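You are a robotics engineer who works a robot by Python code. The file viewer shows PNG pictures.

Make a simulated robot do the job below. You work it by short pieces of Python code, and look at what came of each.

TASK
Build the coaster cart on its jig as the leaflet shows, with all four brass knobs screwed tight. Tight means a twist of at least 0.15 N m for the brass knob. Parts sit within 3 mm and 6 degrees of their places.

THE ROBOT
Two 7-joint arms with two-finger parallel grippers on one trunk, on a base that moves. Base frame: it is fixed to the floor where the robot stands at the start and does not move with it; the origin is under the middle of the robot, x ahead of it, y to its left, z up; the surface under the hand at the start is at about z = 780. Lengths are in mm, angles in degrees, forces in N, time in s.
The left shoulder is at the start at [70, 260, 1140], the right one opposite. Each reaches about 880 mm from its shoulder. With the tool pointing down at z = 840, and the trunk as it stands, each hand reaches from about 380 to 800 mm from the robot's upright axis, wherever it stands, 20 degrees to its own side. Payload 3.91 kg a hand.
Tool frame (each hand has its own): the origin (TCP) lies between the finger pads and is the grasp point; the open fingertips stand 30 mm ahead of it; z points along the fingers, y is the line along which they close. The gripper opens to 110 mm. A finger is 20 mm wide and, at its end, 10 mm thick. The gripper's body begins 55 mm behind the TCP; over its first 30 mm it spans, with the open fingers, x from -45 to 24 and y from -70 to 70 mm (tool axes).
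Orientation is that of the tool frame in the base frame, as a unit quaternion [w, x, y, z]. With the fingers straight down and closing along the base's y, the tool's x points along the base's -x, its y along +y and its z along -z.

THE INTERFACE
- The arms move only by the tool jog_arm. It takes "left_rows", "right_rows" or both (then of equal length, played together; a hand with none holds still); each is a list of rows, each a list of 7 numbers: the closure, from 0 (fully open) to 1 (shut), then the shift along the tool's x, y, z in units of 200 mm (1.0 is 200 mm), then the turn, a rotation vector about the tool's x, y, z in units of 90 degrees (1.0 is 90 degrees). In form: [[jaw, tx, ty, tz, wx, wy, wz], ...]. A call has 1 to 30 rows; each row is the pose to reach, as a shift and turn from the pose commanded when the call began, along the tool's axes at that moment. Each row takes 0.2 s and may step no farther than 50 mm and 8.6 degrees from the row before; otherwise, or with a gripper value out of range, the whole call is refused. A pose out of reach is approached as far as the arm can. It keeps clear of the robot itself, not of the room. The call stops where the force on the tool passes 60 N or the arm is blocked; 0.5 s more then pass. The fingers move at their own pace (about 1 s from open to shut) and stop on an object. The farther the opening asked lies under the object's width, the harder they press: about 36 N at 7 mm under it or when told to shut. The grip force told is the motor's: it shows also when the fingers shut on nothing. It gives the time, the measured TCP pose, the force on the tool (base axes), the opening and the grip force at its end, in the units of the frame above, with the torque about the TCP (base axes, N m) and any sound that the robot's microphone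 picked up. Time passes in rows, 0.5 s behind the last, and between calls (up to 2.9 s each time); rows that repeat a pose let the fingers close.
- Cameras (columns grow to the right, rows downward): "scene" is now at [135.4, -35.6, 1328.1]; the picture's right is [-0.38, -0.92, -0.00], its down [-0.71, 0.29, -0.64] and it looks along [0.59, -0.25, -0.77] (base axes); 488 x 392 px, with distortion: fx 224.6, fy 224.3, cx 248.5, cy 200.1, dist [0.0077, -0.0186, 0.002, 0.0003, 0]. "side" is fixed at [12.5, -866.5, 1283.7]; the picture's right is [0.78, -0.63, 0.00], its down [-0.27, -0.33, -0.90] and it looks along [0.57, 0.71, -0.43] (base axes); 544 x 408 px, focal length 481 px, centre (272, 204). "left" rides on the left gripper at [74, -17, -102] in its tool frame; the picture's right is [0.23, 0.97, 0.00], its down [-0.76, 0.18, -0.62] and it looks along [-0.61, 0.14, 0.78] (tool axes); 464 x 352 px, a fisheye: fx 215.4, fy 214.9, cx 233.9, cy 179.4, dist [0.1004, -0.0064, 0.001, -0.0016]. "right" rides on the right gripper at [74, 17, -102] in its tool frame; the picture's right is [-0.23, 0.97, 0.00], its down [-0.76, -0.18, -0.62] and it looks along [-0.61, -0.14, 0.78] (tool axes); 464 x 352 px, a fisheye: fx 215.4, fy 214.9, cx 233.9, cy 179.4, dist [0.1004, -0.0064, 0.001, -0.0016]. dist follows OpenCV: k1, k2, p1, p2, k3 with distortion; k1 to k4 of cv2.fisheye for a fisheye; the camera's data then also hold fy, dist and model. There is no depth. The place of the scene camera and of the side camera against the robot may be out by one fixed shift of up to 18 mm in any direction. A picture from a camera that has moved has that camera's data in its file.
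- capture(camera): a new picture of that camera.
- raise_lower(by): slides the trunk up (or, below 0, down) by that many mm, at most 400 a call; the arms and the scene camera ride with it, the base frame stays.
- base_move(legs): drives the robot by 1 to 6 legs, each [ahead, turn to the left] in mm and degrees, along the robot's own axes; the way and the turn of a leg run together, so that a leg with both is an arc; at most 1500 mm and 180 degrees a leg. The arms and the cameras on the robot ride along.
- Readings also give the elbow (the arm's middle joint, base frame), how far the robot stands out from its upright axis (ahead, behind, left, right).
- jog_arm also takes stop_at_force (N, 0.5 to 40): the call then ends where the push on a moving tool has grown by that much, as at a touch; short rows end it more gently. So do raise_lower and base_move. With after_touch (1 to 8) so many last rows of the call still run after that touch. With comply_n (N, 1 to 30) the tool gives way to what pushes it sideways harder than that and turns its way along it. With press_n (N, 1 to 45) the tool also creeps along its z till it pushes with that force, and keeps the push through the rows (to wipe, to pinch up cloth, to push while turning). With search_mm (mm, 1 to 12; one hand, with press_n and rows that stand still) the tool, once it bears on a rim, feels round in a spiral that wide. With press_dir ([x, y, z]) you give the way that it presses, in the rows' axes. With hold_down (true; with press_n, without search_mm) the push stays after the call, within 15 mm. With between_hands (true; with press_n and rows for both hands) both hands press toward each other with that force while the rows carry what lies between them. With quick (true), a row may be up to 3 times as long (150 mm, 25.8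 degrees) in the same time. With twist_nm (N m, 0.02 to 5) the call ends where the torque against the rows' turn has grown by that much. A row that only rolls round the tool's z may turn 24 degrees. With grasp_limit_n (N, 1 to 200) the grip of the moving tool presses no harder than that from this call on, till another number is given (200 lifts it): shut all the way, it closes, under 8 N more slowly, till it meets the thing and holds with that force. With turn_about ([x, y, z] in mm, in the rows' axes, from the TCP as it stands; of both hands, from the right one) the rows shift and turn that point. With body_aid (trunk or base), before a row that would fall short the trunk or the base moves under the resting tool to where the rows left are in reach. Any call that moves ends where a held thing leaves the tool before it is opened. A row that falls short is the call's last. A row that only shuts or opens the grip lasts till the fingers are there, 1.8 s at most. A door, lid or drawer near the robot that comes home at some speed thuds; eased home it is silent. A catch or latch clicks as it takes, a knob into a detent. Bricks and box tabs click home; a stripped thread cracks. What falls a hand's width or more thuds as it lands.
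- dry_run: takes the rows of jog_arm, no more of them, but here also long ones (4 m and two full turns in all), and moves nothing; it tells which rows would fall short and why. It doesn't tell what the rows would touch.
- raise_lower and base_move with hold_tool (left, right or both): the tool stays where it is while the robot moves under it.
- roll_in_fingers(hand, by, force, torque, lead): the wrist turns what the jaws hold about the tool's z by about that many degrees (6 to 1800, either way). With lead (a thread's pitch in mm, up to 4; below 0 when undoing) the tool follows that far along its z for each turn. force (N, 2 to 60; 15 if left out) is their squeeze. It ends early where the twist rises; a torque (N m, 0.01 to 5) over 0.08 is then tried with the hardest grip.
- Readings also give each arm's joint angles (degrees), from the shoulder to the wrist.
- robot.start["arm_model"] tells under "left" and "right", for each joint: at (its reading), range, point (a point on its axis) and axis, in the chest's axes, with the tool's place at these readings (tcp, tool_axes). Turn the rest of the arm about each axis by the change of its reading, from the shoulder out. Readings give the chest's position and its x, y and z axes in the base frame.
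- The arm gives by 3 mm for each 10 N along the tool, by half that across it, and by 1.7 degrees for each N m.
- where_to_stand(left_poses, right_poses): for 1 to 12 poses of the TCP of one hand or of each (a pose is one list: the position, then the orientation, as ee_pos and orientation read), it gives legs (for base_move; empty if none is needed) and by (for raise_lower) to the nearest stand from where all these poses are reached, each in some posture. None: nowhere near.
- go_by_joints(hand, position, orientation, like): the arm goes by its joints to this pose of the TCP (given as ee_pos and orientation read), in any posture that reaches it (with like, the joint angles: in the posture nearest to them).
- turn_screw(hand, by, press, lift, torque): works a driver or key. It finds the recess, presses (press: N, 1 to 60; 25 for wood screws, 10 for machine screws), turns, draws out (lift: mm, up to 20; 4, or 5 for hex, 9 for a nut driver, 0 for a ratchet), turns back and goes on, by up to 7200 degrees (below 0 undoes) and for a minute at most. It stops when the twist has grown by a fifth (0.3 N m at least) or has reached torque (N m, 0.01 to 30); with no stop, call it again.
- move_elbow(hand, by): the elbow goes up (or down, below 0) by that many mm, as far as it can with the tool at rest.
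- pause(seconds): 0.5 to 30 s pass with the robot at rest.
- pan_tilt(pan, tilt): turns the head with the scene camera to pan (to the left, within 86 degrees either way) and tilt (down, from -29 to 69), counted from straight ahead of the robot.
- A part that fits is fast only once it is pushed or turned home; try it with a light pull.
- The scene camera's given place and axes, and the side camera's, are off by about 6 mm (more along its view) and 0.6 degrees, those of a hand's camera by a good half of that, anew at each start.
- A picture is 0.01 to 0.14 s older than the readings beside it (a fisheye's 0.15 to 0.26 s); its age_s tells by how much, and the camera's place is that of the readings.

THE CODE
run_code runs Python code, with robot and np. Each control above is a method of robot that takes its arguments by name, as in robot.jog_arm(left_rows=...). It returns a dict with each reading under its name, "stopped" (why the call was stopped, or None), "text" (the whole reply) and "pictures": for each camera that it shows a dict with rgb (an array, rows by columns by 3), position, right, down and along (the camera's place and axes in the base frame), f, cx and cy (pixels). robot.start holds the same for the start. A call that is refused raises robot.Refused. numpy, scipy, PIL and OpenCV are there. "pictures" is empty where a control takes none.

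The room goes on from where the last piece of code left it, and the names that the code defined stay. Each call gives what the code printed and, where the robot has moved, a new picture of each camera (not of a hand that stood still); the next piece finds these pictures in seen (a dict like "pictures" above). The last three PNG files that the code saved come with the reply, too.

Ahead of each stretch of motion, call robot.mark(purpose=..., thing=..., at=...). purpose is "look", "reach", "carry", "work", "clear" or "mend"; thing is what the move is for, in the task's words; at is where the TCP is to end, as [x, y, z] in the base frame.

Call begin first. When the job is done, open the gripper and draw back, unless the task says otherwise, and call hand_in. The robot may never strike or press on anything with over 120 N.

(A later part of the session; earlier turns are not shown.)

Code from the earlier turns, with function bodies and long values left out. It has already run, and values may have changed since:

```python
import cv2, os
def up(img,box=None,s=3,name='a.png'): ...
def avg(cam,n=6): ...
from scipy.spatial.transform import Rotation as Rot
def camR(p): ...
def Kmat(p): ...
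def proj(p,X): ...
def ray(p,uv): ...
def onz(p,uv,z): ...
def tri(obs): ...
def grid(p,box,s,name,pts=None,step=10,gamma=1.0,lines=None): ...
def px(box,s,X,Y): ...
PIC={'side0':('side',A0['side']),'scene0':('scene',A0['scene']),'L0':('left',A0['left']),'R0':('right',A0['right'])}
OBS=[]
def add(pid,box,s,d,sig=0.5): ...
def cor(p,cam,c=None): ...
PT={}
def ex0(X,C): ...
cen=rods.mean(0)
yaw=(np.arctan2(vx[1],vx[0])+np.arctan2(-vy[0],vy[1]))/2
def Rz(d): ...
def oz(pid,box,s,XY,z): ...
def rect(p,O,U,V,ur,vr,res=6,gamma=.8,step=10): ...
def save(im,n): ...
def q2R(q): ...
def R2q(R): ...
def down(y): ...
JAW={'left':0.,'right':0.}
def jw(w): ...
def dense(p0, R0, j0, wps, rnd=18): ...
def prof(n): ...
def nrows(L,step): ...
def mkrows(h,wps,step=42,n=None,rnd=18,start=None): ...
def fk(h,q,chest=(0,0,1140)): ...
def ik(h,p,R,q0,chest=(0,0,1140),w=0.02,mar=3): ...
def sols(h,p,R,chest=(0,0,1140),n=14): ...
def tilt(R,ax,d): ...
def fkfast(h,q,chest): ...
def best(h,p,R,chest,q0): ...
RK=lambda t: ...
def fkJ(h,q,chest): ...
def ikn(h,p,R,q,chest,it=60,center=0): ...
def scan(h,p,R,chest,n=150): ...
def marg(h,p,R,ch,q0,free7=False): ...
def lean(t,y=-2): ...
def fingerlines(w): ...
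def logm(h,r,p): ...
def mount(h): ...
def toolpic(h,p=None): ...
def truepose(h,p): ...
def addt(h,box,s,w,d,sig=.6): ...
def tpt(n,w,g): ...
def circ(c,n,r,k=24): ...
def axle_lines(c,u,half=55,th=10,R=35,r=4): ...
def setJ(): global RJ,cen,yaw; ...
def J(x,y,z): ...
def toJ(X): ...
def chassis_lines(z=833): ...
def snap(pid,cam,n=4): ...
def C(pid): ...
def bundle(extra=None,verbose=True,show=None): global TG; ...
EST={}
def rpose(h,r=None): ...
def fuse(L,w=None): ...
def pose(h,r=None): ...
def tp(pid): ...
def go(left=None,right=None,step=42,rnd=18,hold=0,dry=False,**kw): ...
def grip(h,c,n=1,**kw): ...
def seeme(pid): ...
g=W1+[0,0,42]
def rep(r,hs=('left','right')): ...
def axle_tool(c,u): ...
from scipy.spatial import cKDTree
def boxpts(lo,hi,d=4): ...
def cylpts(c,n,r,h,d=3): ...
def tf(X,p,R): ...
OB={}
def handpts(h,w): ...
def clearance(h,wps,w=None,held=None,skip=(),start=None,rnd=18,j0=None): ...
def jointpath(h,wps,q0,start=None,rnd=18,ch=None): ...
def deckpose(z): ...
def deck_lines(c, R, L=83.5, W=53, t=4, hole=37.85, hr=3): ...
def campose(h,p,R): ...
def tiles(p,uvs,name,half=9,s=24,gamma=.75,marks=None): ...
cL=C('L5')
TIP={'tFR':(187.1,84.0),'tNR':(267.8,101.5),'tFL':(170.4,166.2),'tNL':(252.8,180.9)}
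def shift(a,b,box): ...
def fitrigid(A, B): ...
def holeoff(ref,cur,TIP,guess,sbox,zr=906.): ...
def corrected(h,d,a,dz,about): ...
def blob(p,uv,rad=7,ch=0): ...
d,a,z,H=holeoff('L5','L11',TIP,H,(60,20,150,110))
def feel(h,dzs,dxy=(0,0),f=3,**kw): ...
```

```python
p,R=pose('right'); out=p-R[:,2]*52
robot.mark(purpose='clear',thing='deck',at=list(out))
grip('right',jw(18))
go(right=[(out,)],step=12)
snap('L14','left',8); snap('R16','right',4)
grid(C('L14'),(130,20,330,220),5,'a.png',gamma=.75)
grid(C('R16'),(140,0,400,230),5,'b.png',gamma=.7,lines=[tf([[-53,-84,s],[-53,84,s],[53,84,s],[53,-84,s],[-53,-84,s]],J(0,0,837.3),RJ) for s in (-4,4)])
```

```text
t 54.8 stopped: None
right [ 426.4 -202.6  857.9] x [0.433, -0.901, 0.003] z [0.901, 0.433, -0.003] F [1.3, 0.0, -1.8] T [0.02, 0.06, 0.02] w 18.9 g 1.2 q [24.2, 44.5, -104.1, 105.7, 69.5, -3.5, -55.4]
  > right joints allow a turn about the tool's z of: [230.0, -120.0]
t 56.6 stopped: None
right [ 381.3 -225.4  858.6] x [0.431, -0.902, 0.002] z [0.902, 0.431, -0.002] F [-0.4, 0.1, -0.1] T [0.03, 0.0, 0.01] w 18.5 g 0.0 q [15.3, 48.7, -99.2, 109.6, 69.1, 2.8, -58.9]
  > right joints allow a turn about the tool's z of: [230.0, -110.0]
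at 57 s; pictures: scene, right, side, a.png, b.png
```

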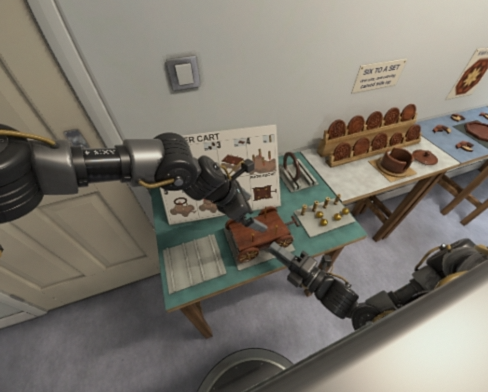

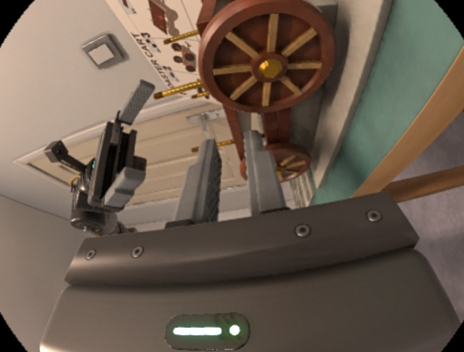

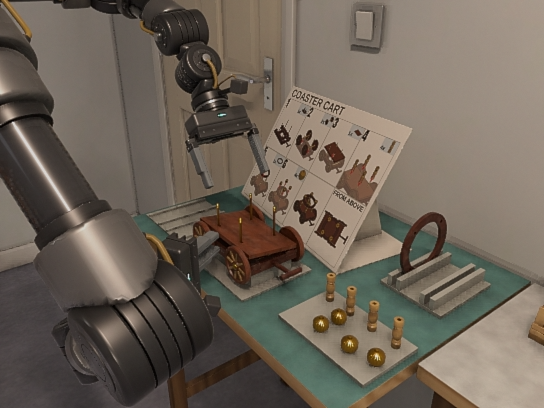

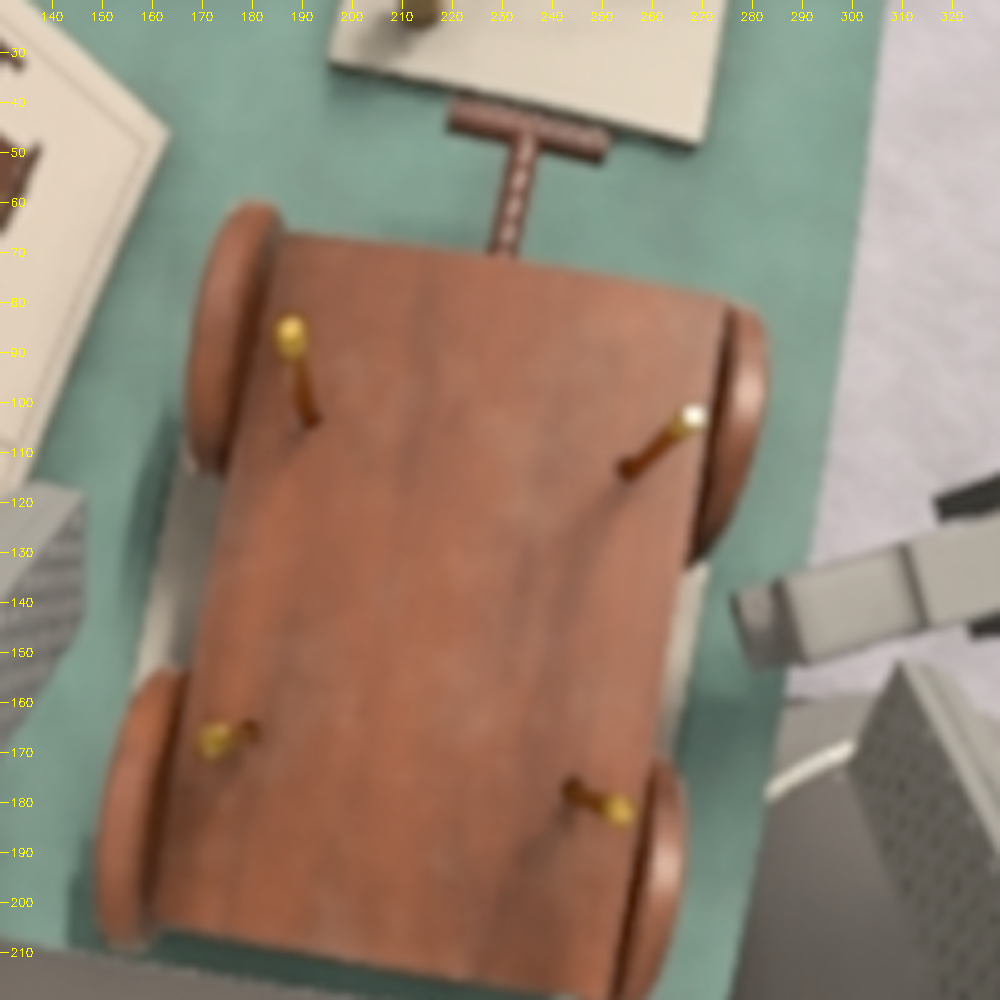

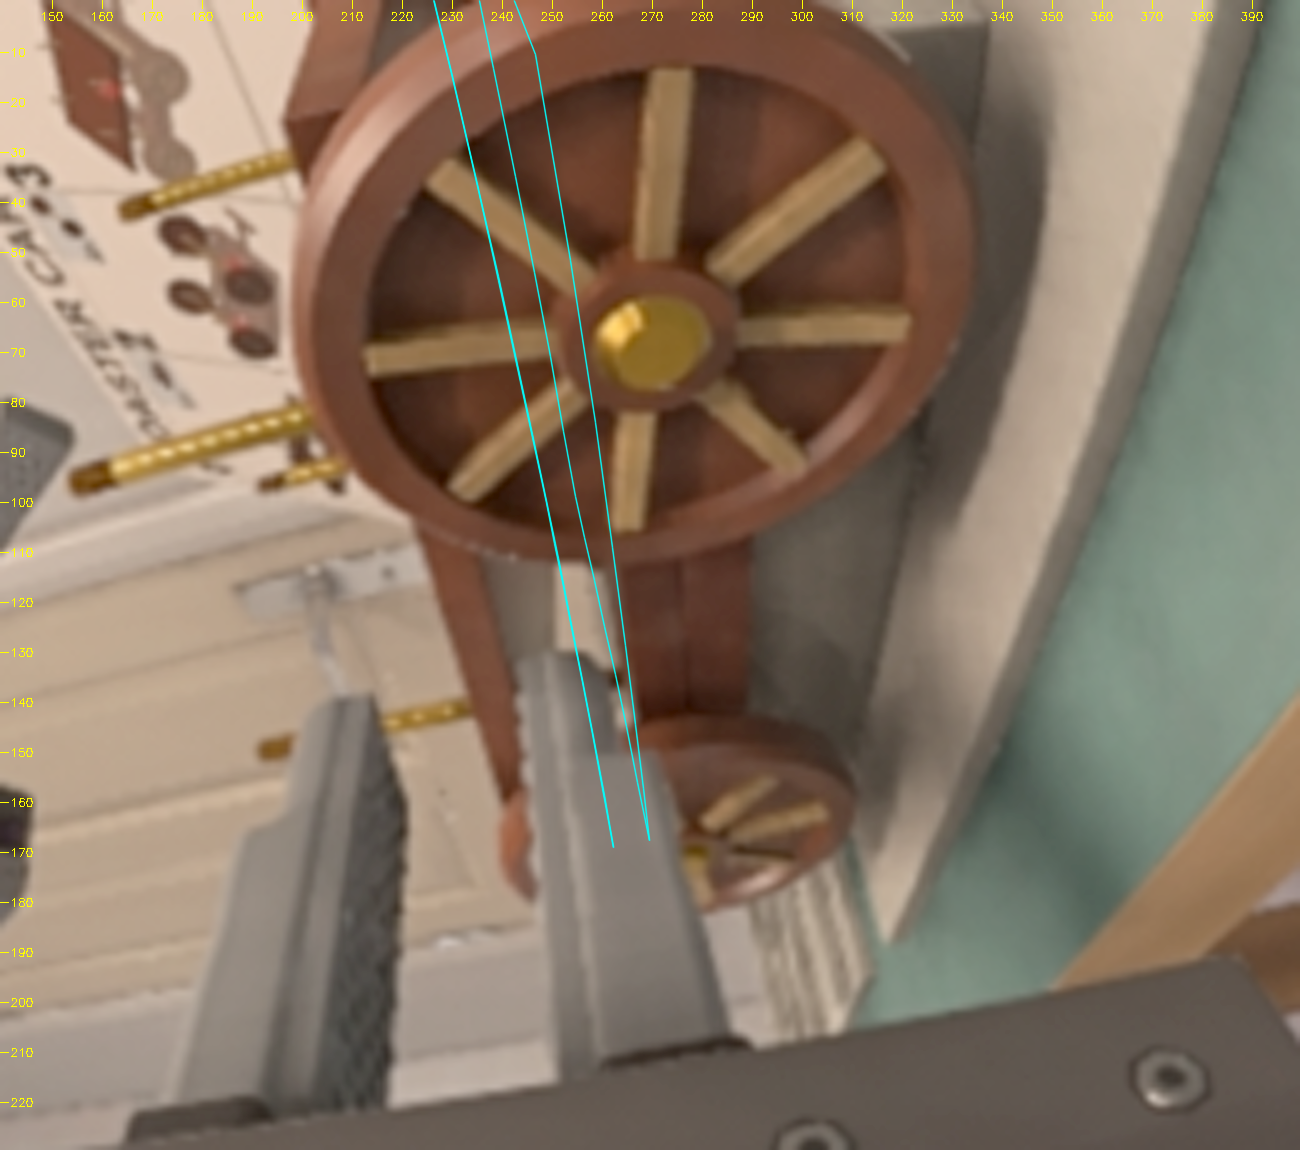

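```python
dr=ray(C('R16'),px((140,0),5,288,120))[0]; o=C('R16')['position']
oj=toJ(o); dj=dr@RJ; s=(-53-oj[0])/dj[0]; print('near top corner',oj+s*dj)
p1,R=pose('right'); over=p-R[:,2]*11; over[2]=886
robot.mark(purpose='mend',thing='deck',at=[float(over[0]),float(over[1]),858.])
go(right=[(p1+[0,0,28],R,1.0),(over,)],step=20,rnd=5)
r=feel('right',[4,8,12,16,20,24,28],f=8)
snap('L15','left',6); snap('R17','right',4)
grid(C('L15'),(130,20,330,220),5,'a.png',gamma=.75)
grid(C('R17'),(140,0,400,230),5,'b.png',gamma=.7,lines=[tf([[-53,-84,s],[-53,84,s],[53,84,s],[53,-84,s],[-53,-84,s]],J(0,0,837.3),RJ) for s in (-4,4)])
```

```text
near top corner [-53.   -83.52 857.33]
t 57.9 stopped: None
right [ 416.2 -206.1  887. ] x [0.433, -0.901, 0.002] z [0.901, 0.433, -0.0] F [-0.7, 0.1, -0.2] T [0.0, -0.01, 0.02] w 0.0 g 25.3 q [19.7, 48.0, -96.7, 113.3, 64.8, -3.1, -60.6]
  > right joints allow a turn about the tool's z of: [230.0, -110.0]
t 59.6 stopped: None
right [ 417.1 -207.4  859.4] x [0.431, -0.902, 0.0] z [0.902, 0.431, -0.0] F [-0.6, 1.3, -0.1] T [-0.02, -0.04, -0.02] w 0.0 g 25.1 q [18.2, 45.9, -96.1, 107.1, 64.9, -0.7, -57.4]
  > right joints allow a turn about the tool's z of: [230.0, -110.0]
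at 60 s; pictures: scene, right, side, a.png, b.png
```

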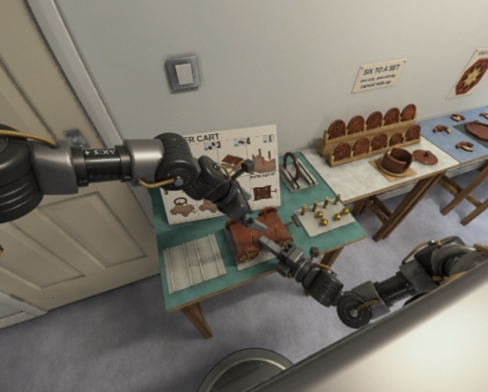

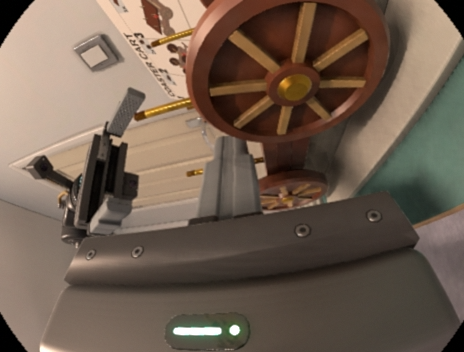

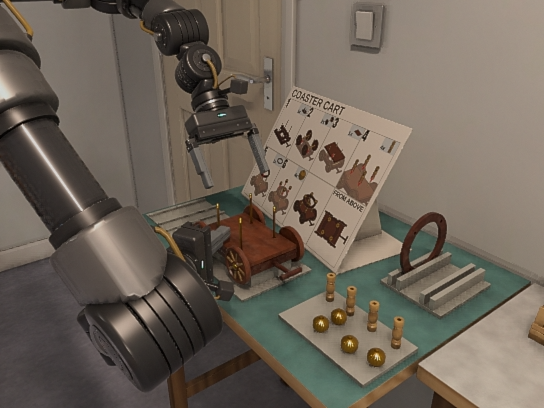

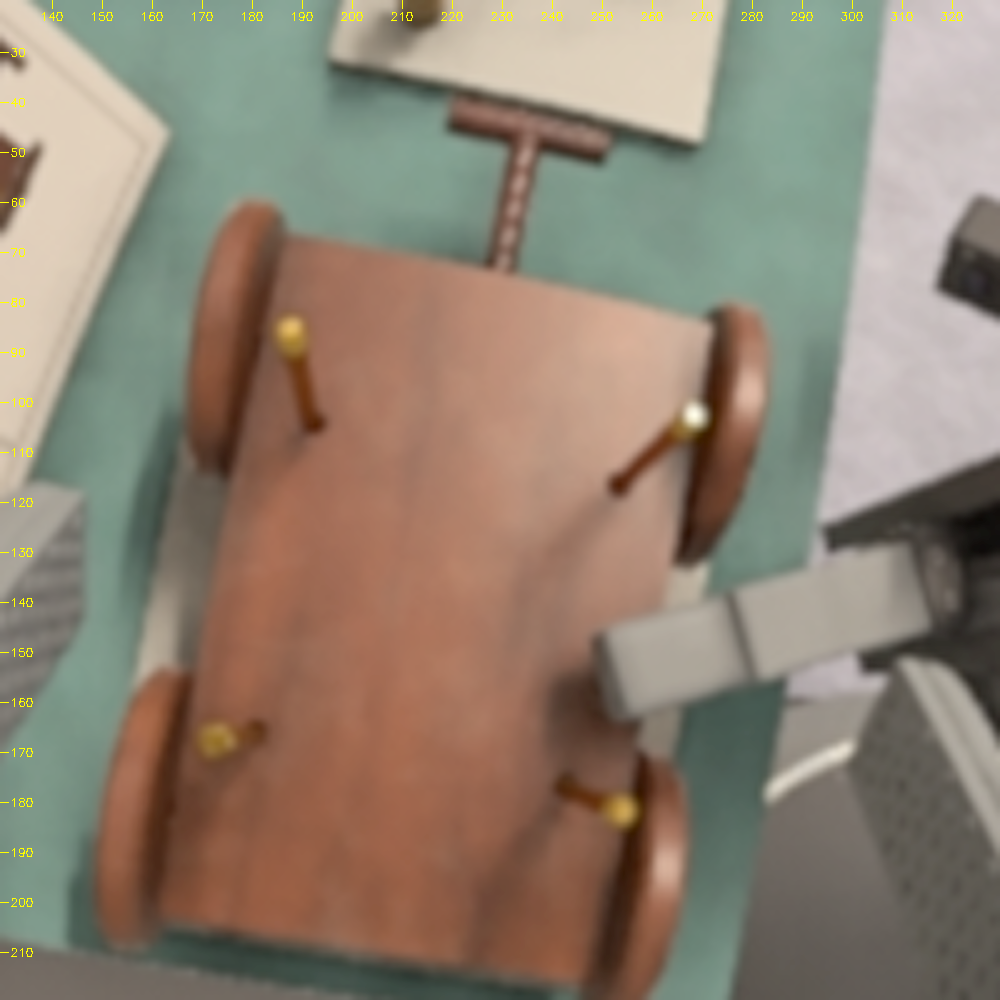

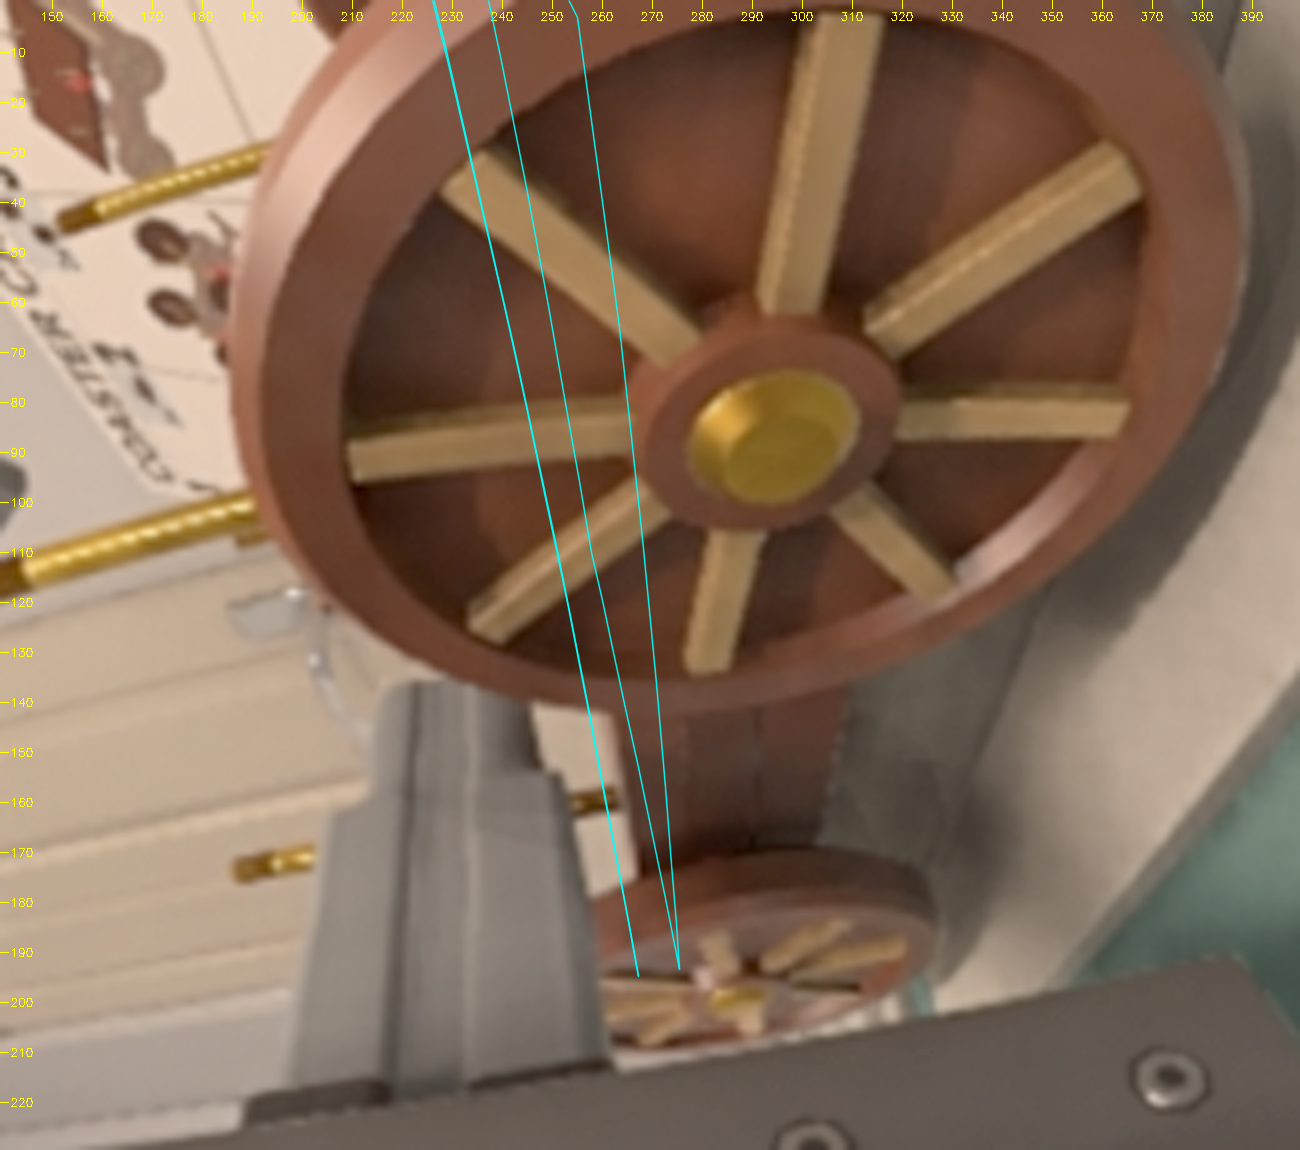

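```python
snap('L15','left',12)
for k in ('L6','L12','L13','L14','L15'):
    a_,b_=PIC['L5'][1],PIC[k][1]
    out=[shift(a_,b_,(60,20,150,110)),shift(a_,b_,(120,20,165,100))]
    if k in ('L13','L14','L15'): out+=[shift(a_,b_,(216,42,256,62)),shift(a_,b_,(143,160,160,208)),shift(a_,b_,(274,78,292,125))]
    print(k,[o.round(2).tolist() for o in out])
T2={'tFR':(187.7,85.5),'tNR':(268.3,102.5),'tFL':(172.5,167.6),'tNL':(253.9,181.6)}
cL=C('L15')
tiles(cL,list(T2.values()),'a.png',marks=[proj(cL,circ(onz(cL,v,905.5)[0],[0,0,1],2.5)) for v in T2.values()])
A=PIC['L5'][1]['rgb'];B=PIC['L15'][1]['rgb']
g=lambda x:cv2.cvtColor(x,cv2.COLOR_RGB2GRAY)
up(np.dstack([g(A),g(B),g(B)]),(100,20,320,220),6,'b.png')
snap('side8','side',8); A=PIC['side0'][1]['rgb'];B=PIC['side8'][1]['rgb']
up(np.dstack([g(A),g(B),g(B)]),(190,170,340,310),8,'c.png')
```

```text
L6 [[0.3400000035762787, 0.3700000047683716], [0.5400000214576721, 0.38999998569488525]]
L12 [[0.17000000178813934, 0.3799999952316284], [0.4000000059604645, 0.38999998569488525]]
Traceback (most recent call last):
  File "code52", line 6, in <module>
    if k in ('L13','L14','L15'): out+=[shift(a_,b_,(216,42,256,62)),shift(a_,b_,(143,160,160,208)),shift(a_,b_,(274,78,292,125))]
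                                                                                                   ~~~~~^^^^^^^^^^^^^^^^^^^^^^^^
  File "code39", line 10, in shift
    M=np.eye(2,3,dtype=np.float32); _,M=cv2.findTransformECC(A,B,M,cv2.MOTION_TRANSLATION,(3,100,1e-6),None,1); return M[:,2]
                                        ~~~~~~~~~~~~~~~~~~~~^^^^^^^^^^^^^^^^^^^^^^^^^^^^^^^^^^^^^^^^^^^^^^^^^^
cv2.error: OpenCV(4.12.0) /io/opencv/modules/video/src/ecc.cpp:589: error: (-7:Iterations do not converge) The algorithm stopped before its convergence. The correlation is going to be minimized. Images may be uncorrelated or non-overlapped in function 'findTransformECC'
at 60 s; pictures: none, as the robot has not moved
```

```python
T2={'tFR':(187.7,85.5),'tNR':(268.3,102.5),'tFL':(172.5,167.6),'tNL':(253.9,181.6)}
cL=C('L15')
tiles(cL,list(T2.values()),'a.png',marks=[proj(cL,circ(onz(cL,v,905.5)[0],[0,0,1],2.5)) for v in T2.values()])
A=PIC['L5'][1]['rgb'];B=PIC['L15'][1]['rgb']
gr=lambda x:cv2.cvtColor(x,cv2.COLOR_RGB2GRAY)
up(np.dstack([gr(A),gr(B),gr(B)]),(100,20,320,220),6,'b.png')
snap('side8','side',8); A=PIC['side0'][1]['rgb'];B=PIC['side8'][1]['rgb']
up(np.dstack([gr(A),gr(B),gr(B)]),(190,170,340,310),8,'c.png')
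sh=shift(PIC['L5'][1],PIC['L15'][1],(120,20,165,100)); print(sh)
print(fitrigid(onz(C('L5'),np.array(list(TIP.values())),906)[:,:2],onz(C('L5'),np.array(list(T2.values()))-sh,906)[:,:2]))
```

```text
[0.34 0.33]
(array([-0.78,  0.66]), np.float64(0.5040153260012923), np.float64(0.9936480545590858), array([0.29, 0.07, 0.34, 0.19]))
at 60 s; pictures: a.png, b.png, c.png
```

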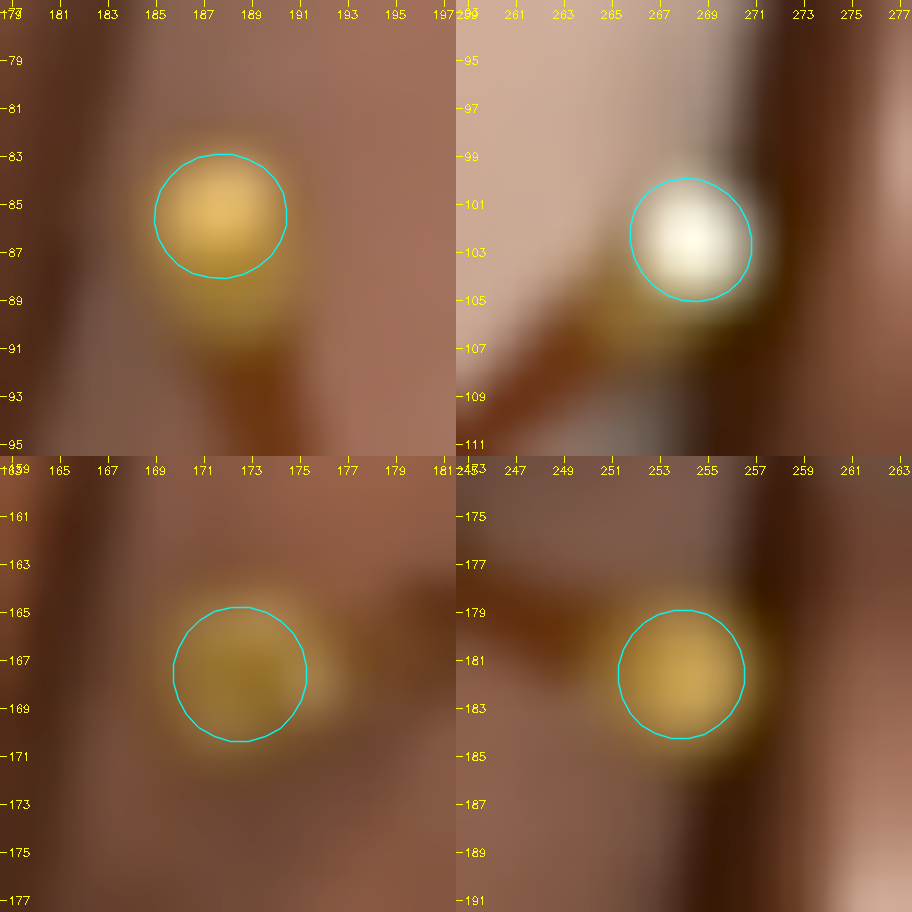

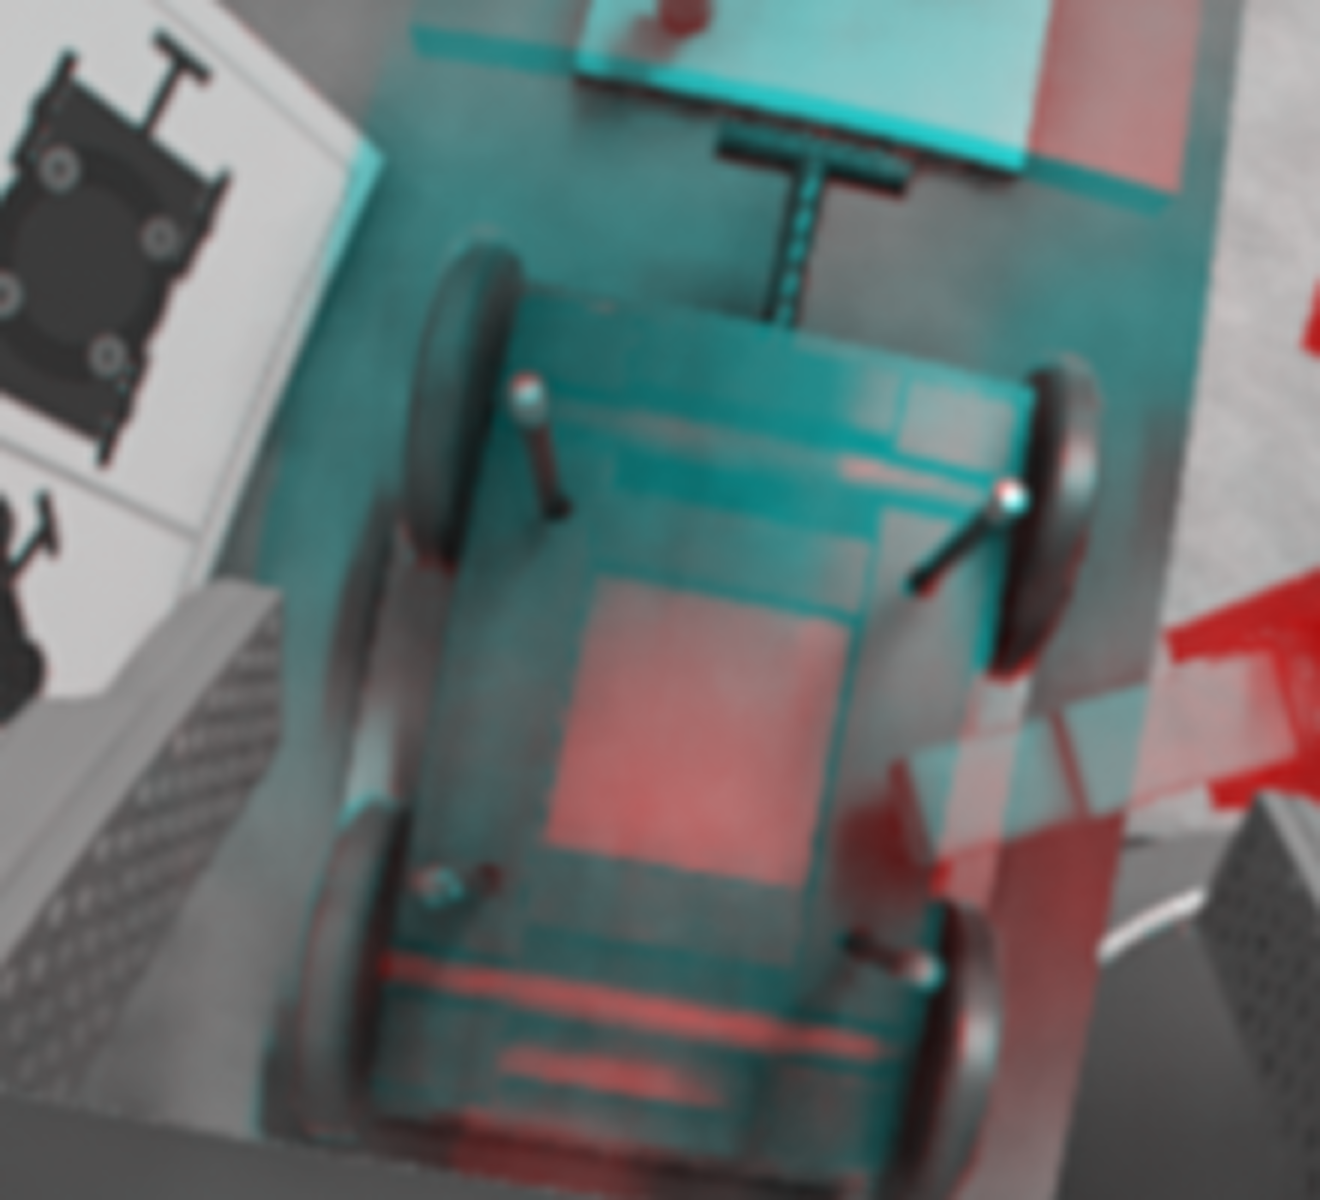

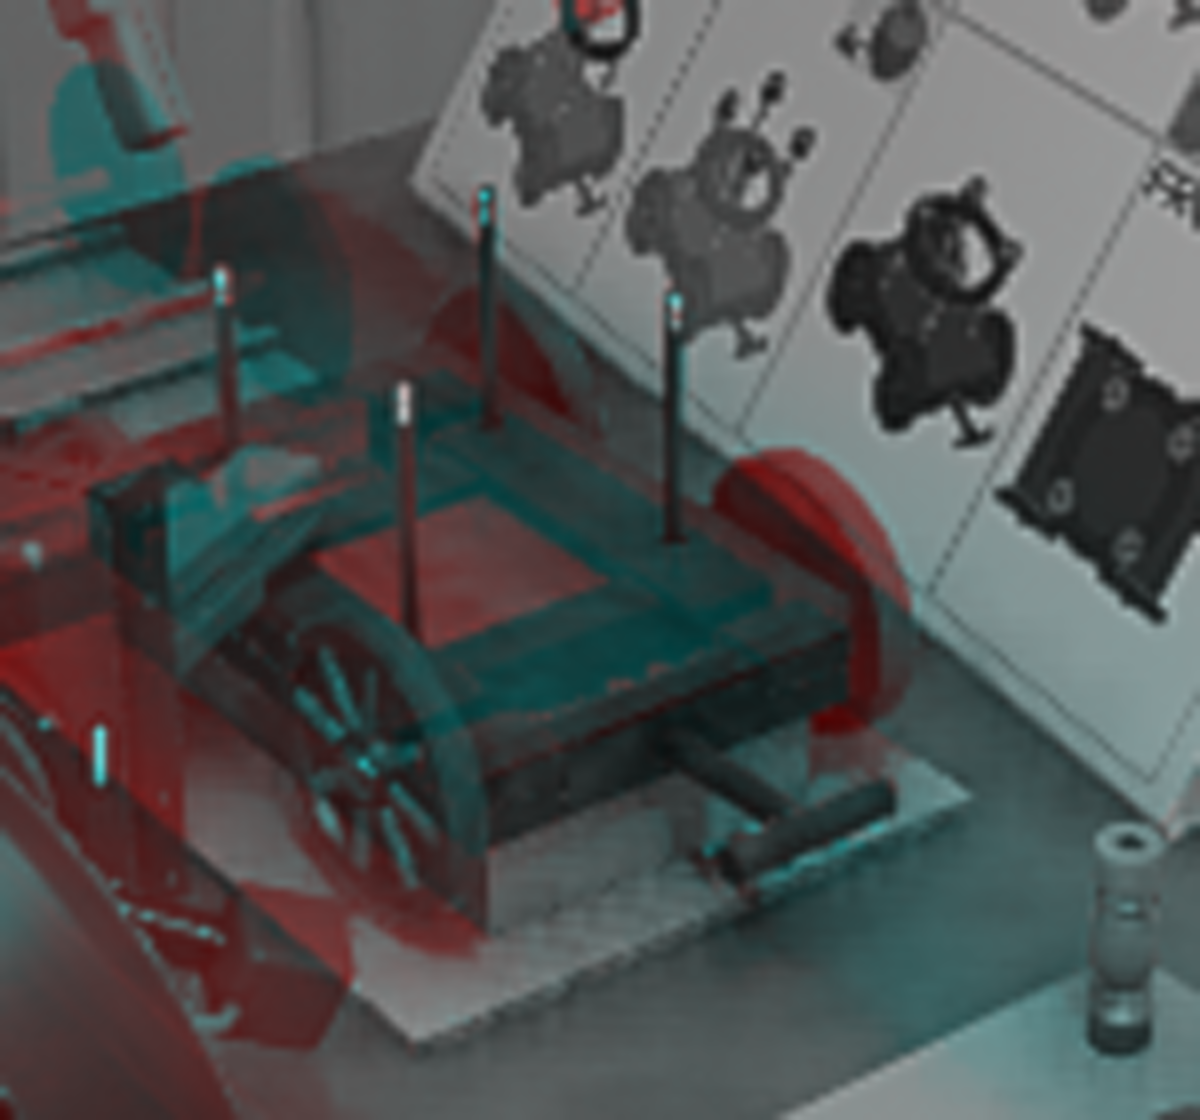

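```python
cen=cen+[-0.78,0.66,0]; yaw=yaw+0.5; RJ=Rz(yaw)
ROD={k:J(a*37.85,b*37.85,906) for k,(a,b) in dict(NL=(-1,1),NR=(-1,-1),FL=(1,1),FR=(1,-1)).items()}
OB['deck']=tf(boxpts([-53,-84,833],[53,84,841.5],3),J(0,0,0),RJ)
Rpk=RJ@tilt(down(90),[1,0,0],-64); ppk=np.array([478,-15,938.])
cp=campose('left',ppk,Rpk); print(cp['position'],proj(cp,list(ROD.values())),proj(cp,[v+[0,0,25] for v in ROD.values()]),proj(cp,[v-[0,0,64] for v in ROD.values()]))
YP=40; Rv=down(YP)
p,R=pose('right')
wr=[(p-R[:,2]*25+[0,0,50],R),([420,-330,965],Rot.from_matrix([R,Rv]).mean([.45,.55]).as_matrix()),(PT['p1']+[-15,10,110],Rv,jw(34)),(PT['p1']+[0,0,55],)]
wl=[(ppk,Rpk)]
clearance('right',wr,rnd=12); clearance('left',wl)
go(left=wl,right=wr,rnd=12,dry=True)
# hand to hand distance with the right hand at the left rods
for k in ('NL','FL'):
    for z in (900,985):
        print(k,z,cKDTree(tf(handpts('left',110),ppk,Rpk)).query(tf(handpts('right',24),np.r_[ROD[k][:2],z],Rv))[0].min())
```

```text
[ 493.     39.89 1045.41] [[262.24  67.77]
 [262.92  35.74]
 [194.23  52.38]
 [206.77  22.43]] [[269.62  48.81]
 [268.81  18.99]
 [196.22  31.63]
 [209.37   4.52]] [[247.37 106.49]
 [250.29  72.29]
 [190.87  94.62]
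 [201.67  61.46]]
{'hand-table': (12.0, 0.0), 'hand-chassis': (8.0, 0.0), 'hand-rods': (12.9, 0.19), 'hand-wheels': (11.5, 0.0), 'hand-deck': (3.3, 0.0), 'hand-posts': (27.3, 1.0)}
{'hand-rods': (38.6, 0.18)}
22 right hand would fall short: row 11, 12 (row 11: joint 4 at its end (1 is at the shoulder); short by 4.0 mm and 2.0 degrees; another posture of the arm reaches the last pose; with body_aid the robot looks for a place from which the rows are in reach)
NL 900 49.5072239359007
NL 985 103.6213450343518
FL 900 50.38560557273895
FL 985 99.49475093790736
at 60 s; pictures: scene, side
```

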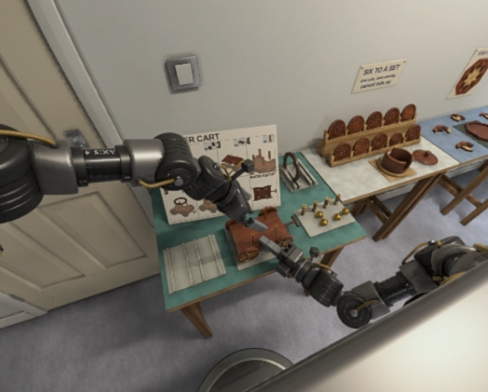

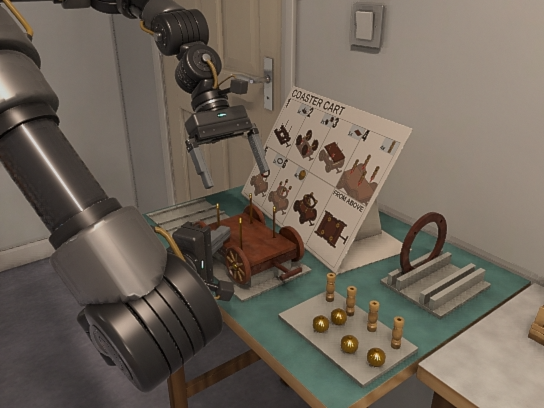

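```python
Rpk=RJ@tilt(down(90),[1,0,0],-70); ppk=np.array([478,-20,935.]); wl=[(ppk,Rpk)]
wr=[(p-R[:,2]*28+[0,0,42],R),([410,-300,915],R),([470,-385,945],Rot.from_matrix([R,Rv]).mean([.4,.6]).as_matrix()),(PT['p1']+[-4,0,100],Rv,jw(34)),(PT['p1']+[0,0,55],)]
clearance('right',wr,rnd=12); clearance('left',wl)
n=max(len(mkrows('right',wr,42,rnd=12)),len(mkrows('left',wl,42,rnd=12)))
txt=robot.dry_run(left_rows=mkrows('left',wl,42,n,12),right_rows=mkrows('right',wr,42,n,12))['text']; print(n,txt)
if 'every row' in txt:
    robot.mark(purpose='reach',thing='post',at=list(PT['p1']+[0,0,10]))
    go(left=wl,right=wr,rnd=12,hold=1)
    snap('R18','right',6); snap('L16','left',8)
    grid(C('R18'),(100,0,360,230),5,'a.png',gamma=.8,pts=[PT[k] for k in ('p1','p2','k1','k2')]+[PT['p1']-[0,0,50]])
    grid(C('L16'),(130,0,330,200),6,'b.png',gamma=.8,pts=list(ROD.values()))
```

```text
{'hand-table': (12.0, 0.0), 'hand-chassis': (8.0, 0.0), 'hand-rods': (12.4, 0.1), 'hand-wheels': (11.5, 0.0), 'hand-deck': (3.3, 0.0), 'hand-posts': (27.3, 1.0)}
{'hand-rods': (38.0, 0.18)}
23 every row is in reach
t 64.9 stopped: None
left [478.1 -20.2 934.8] x [-0.013, -0.341, 0.94] z [-0.03, -0.94, -0.341] F [0.1, 0.8, -0.3] T [0.0, 0.0, 0.0] w 110.1 g 0.1 q [72.0, 28.6, -112.3, 97.2, 1.1, 15.2, -117.8]
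right [ 517.3 -401.1  893.1] x [-0.769, -0.64, -0.001] z [0.003, -0.003, -1.0] F [-0.3, -0.1, -0.4] T [0.02, 0.02, 0.0] w 34.1 g 0.1 q [86.2, 49.5, -107.5, 91.3, -69.7, -3.2, 91.9]
  > left joints allow a turn about the tool's z of: [70.0, -320.0]
  > right joints allow a turn about the tool's z of: [80.0, -270.0]
at 65 s; pictures: scene, right, left, side, a.png, b.png
```

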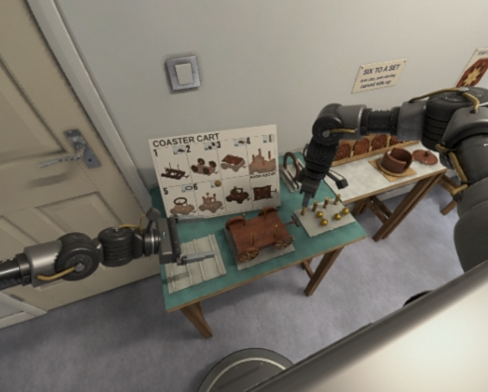

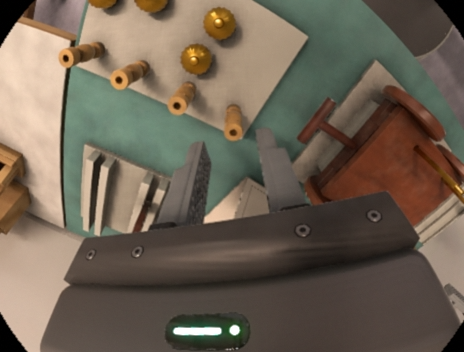

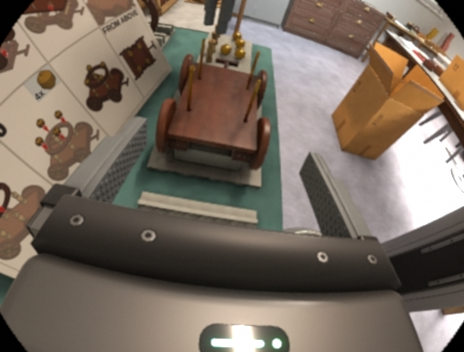

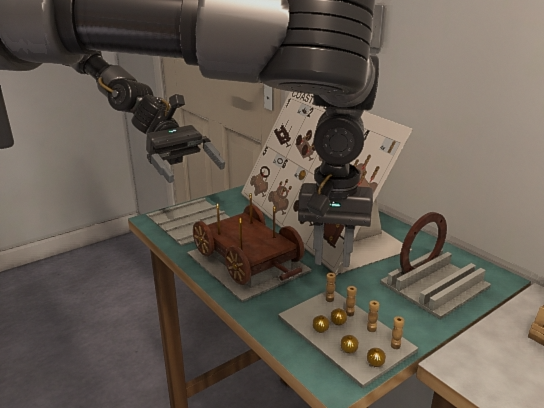

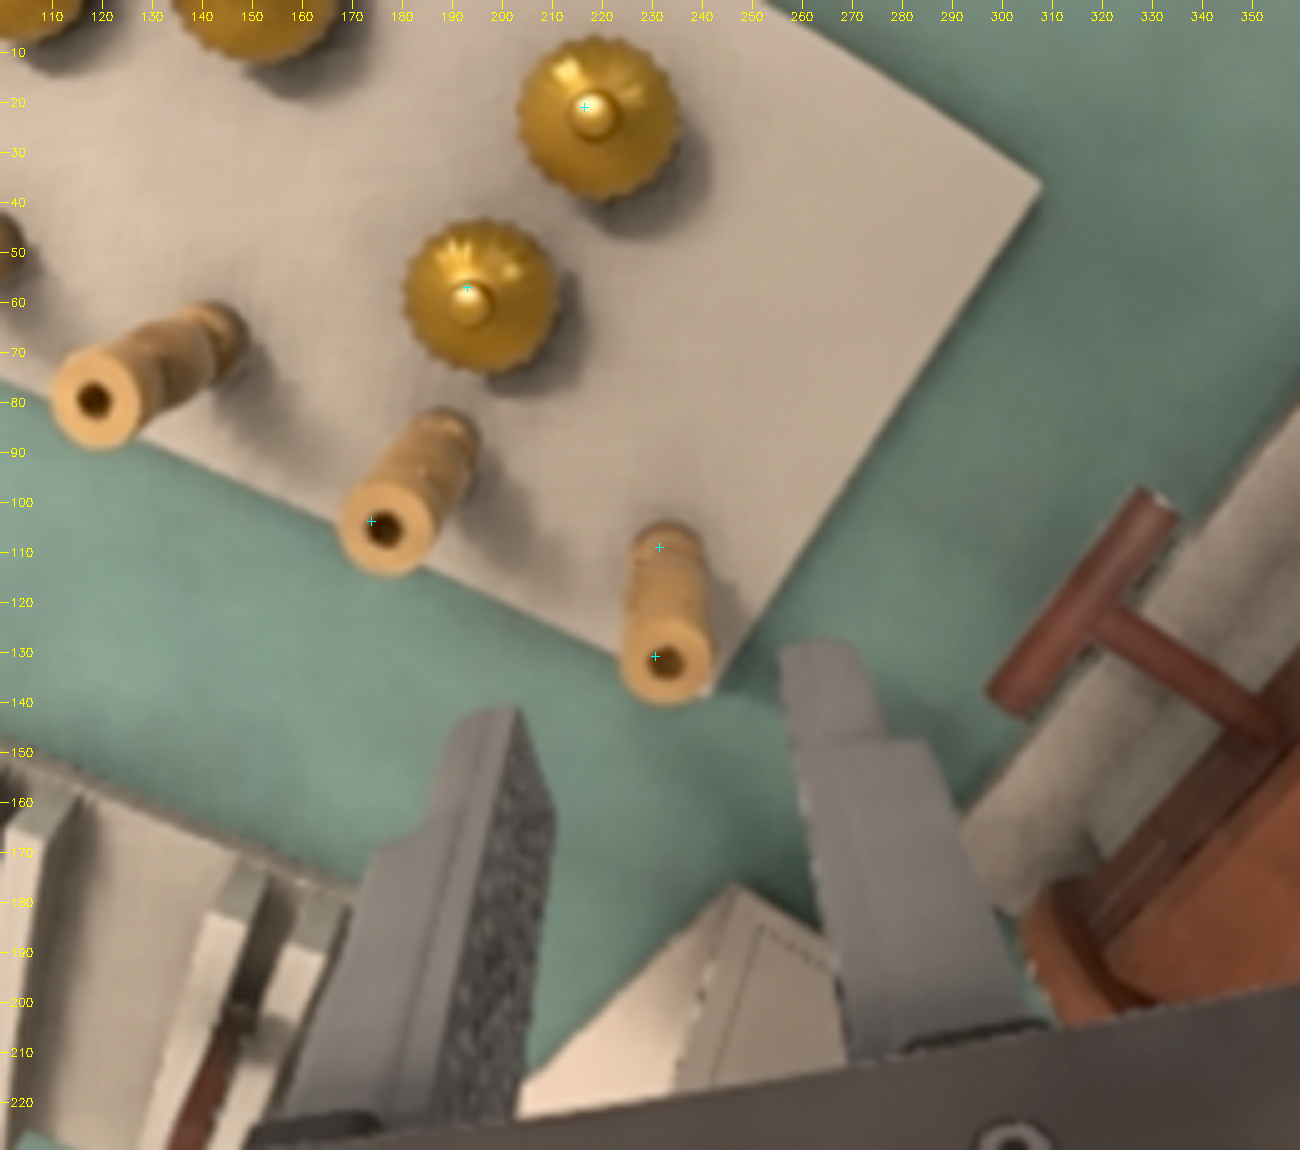

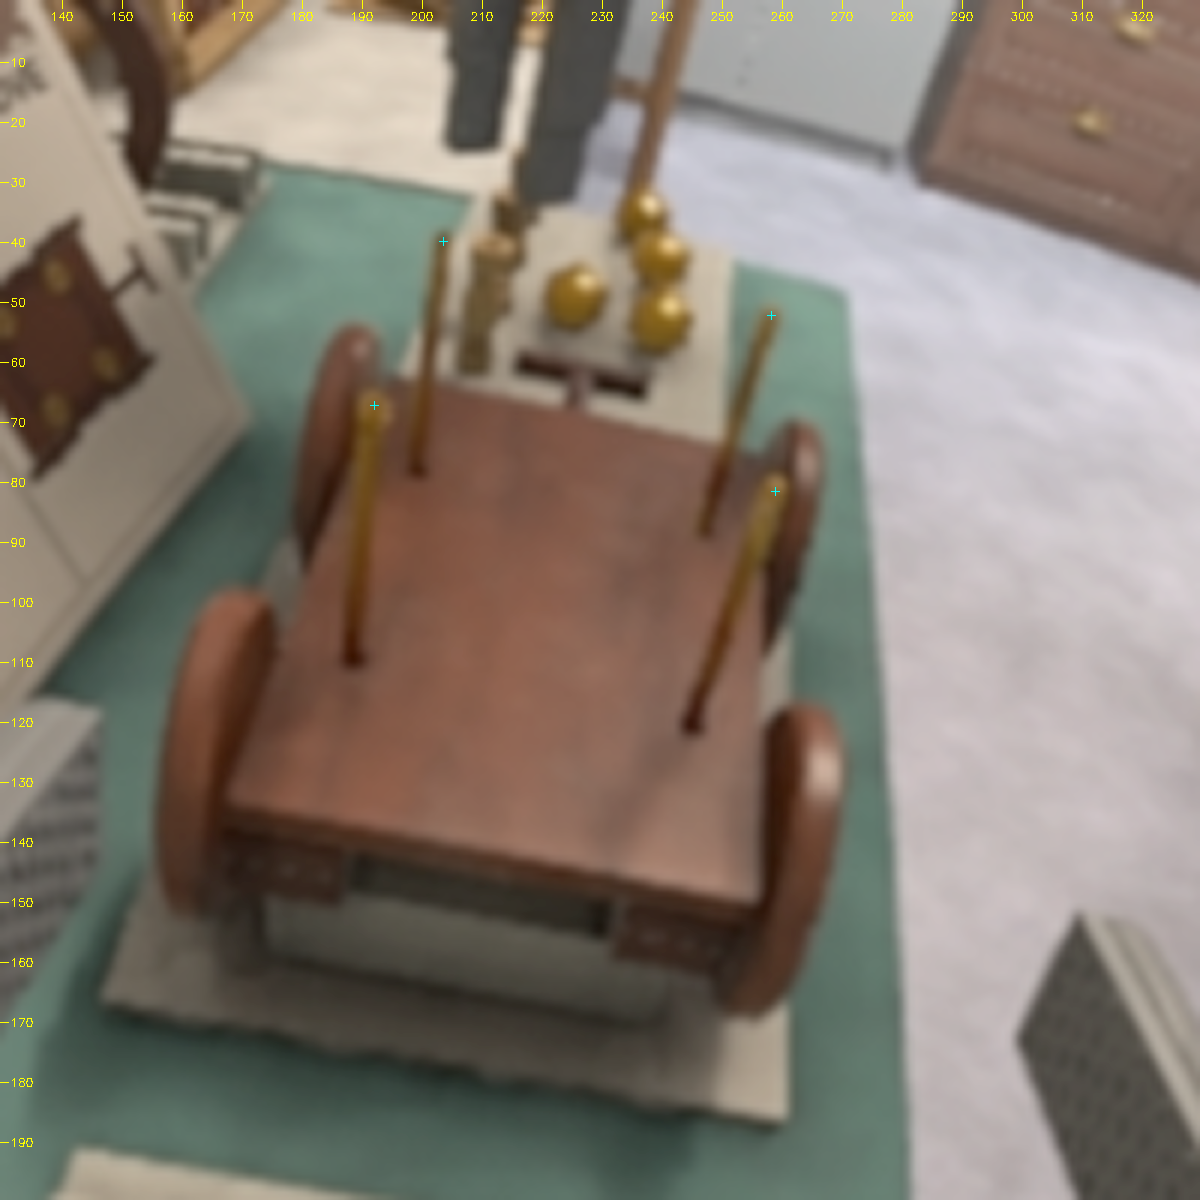

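```python
add('R18',(100,0),5,dict(p1=(665,662),p2=(383,528),p3=(94,400),k1=(481,297),k2=(598,119),mNL=(1045,186)),.4)
b4=blob(PIC['R18'][1],(68,57.5),rad=6); print(b4); OBS.append(('R18','p4',tuple(b4[0]),.4))
bundle(ex0,show=['p1','p2','p3','p4','k1','k2','k3','k4','mNL','mFL'])
EST['right']=tp('R18'); print(EST['right'][0])
g=PT['p1']+[0,0,9]
robot.mark(purpose='reach',thing='post',at=list(g))
go(right=[(g,Rv,jw(30))],step=16,hold=1)
snap('R19','right',4)
TR_=cor(toolpic('right',PIC['R19'][1]),'right')
grid(TR_,(170,90,300,230),8,'a.png',gamma=.8,lines=[circ([0,0,9],[0,0,1],7.2),circ([0,0,9],[0,0,1],2.7),circ([0,0,59],[0,0,1],7.2)])
```

```text
(array([65.34, 57.99]), np.float64(7.009927865507796))
rms 0.43259897035680717
[('L0', 'h1', [1.3, -0.1]), ('L0', 'h2', [1.3, -0.3]), ('L2', 'bFR', [0.7, -0.9]), ('left', 'G+', [-0.9, -0.6]), ('left', 'G+', [-0.3, 1.4]), ('right', 'G+', [0.3, -1.2])]
{'side': array([ 0.74, -8.23, -1.86, -0.15,  0.23,  0.21]), 'scene': array([-6.63,  0.15, -9.53,  0.07, -0.05,  0.14]), 'left': array([ 2.74, -1.  ,  4.99, -0.33,  0.32,  0.22]), 'right': array([1.45, 0.79, 2.76, 0.27, 0.09, 0.09])} [ 23.11  46.54 -64.54  25.54 -64.54   1.32   9.43  29.92]
{'R4': [-0.51, 0.71, -0.25, -0.03, -0.04, -0.01], 'R5': [0.24, -0.28, 0.09, 0.02, 0.0, 0.0], 'L5': [0.08, 0.32, -0.04, -0.0, 0.01, -0.02], 'R7': [0.1, -0.12, 0.1, 0.0, 0.0, -0.01], 'R18': [-1.11, -0.47, -0.81, 0.05, -0.04, -0.05]}
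p1 [ 516.4 -401.9  837.8] 6
p2 [ 514.7 -449.7  837.8] 5
p3 [ 513.  -497.5  837.8] 4
p4 [ 511.3 -545.4  837.8] 4
k1 [ 484.6 -452.7  799.6] 4
k2 [ 450.1 -447.2  799.6] 5
k3 [ 451.  -507.1  799.6] 4
k4 [ 460.3 -549.8  799.6] 3
mNL [ 422.6 -375.2  787.3] 5
mFL [ 541.6 -379.9  787. ] 2
[ 516.3  -401.87  892.  ]
t 66.0 stopped: None
right [ 517.  -401.4  847.7] x [-0.762, -0.647, 0.008] z [-0.008, -0.003, -1.0] F [0.4, 0.0, -0.4] T [-0.02, -0.04, 0.03] w 30.0 g 0.1 q [80.9, 47.5, -108.0, 86.2, -65.2, -4.3, 88.4]
  > right joints allow a turn about the tool's z of: [90.0, -270.0]
at 66 s; pictures: scene, right, side, a.png
```

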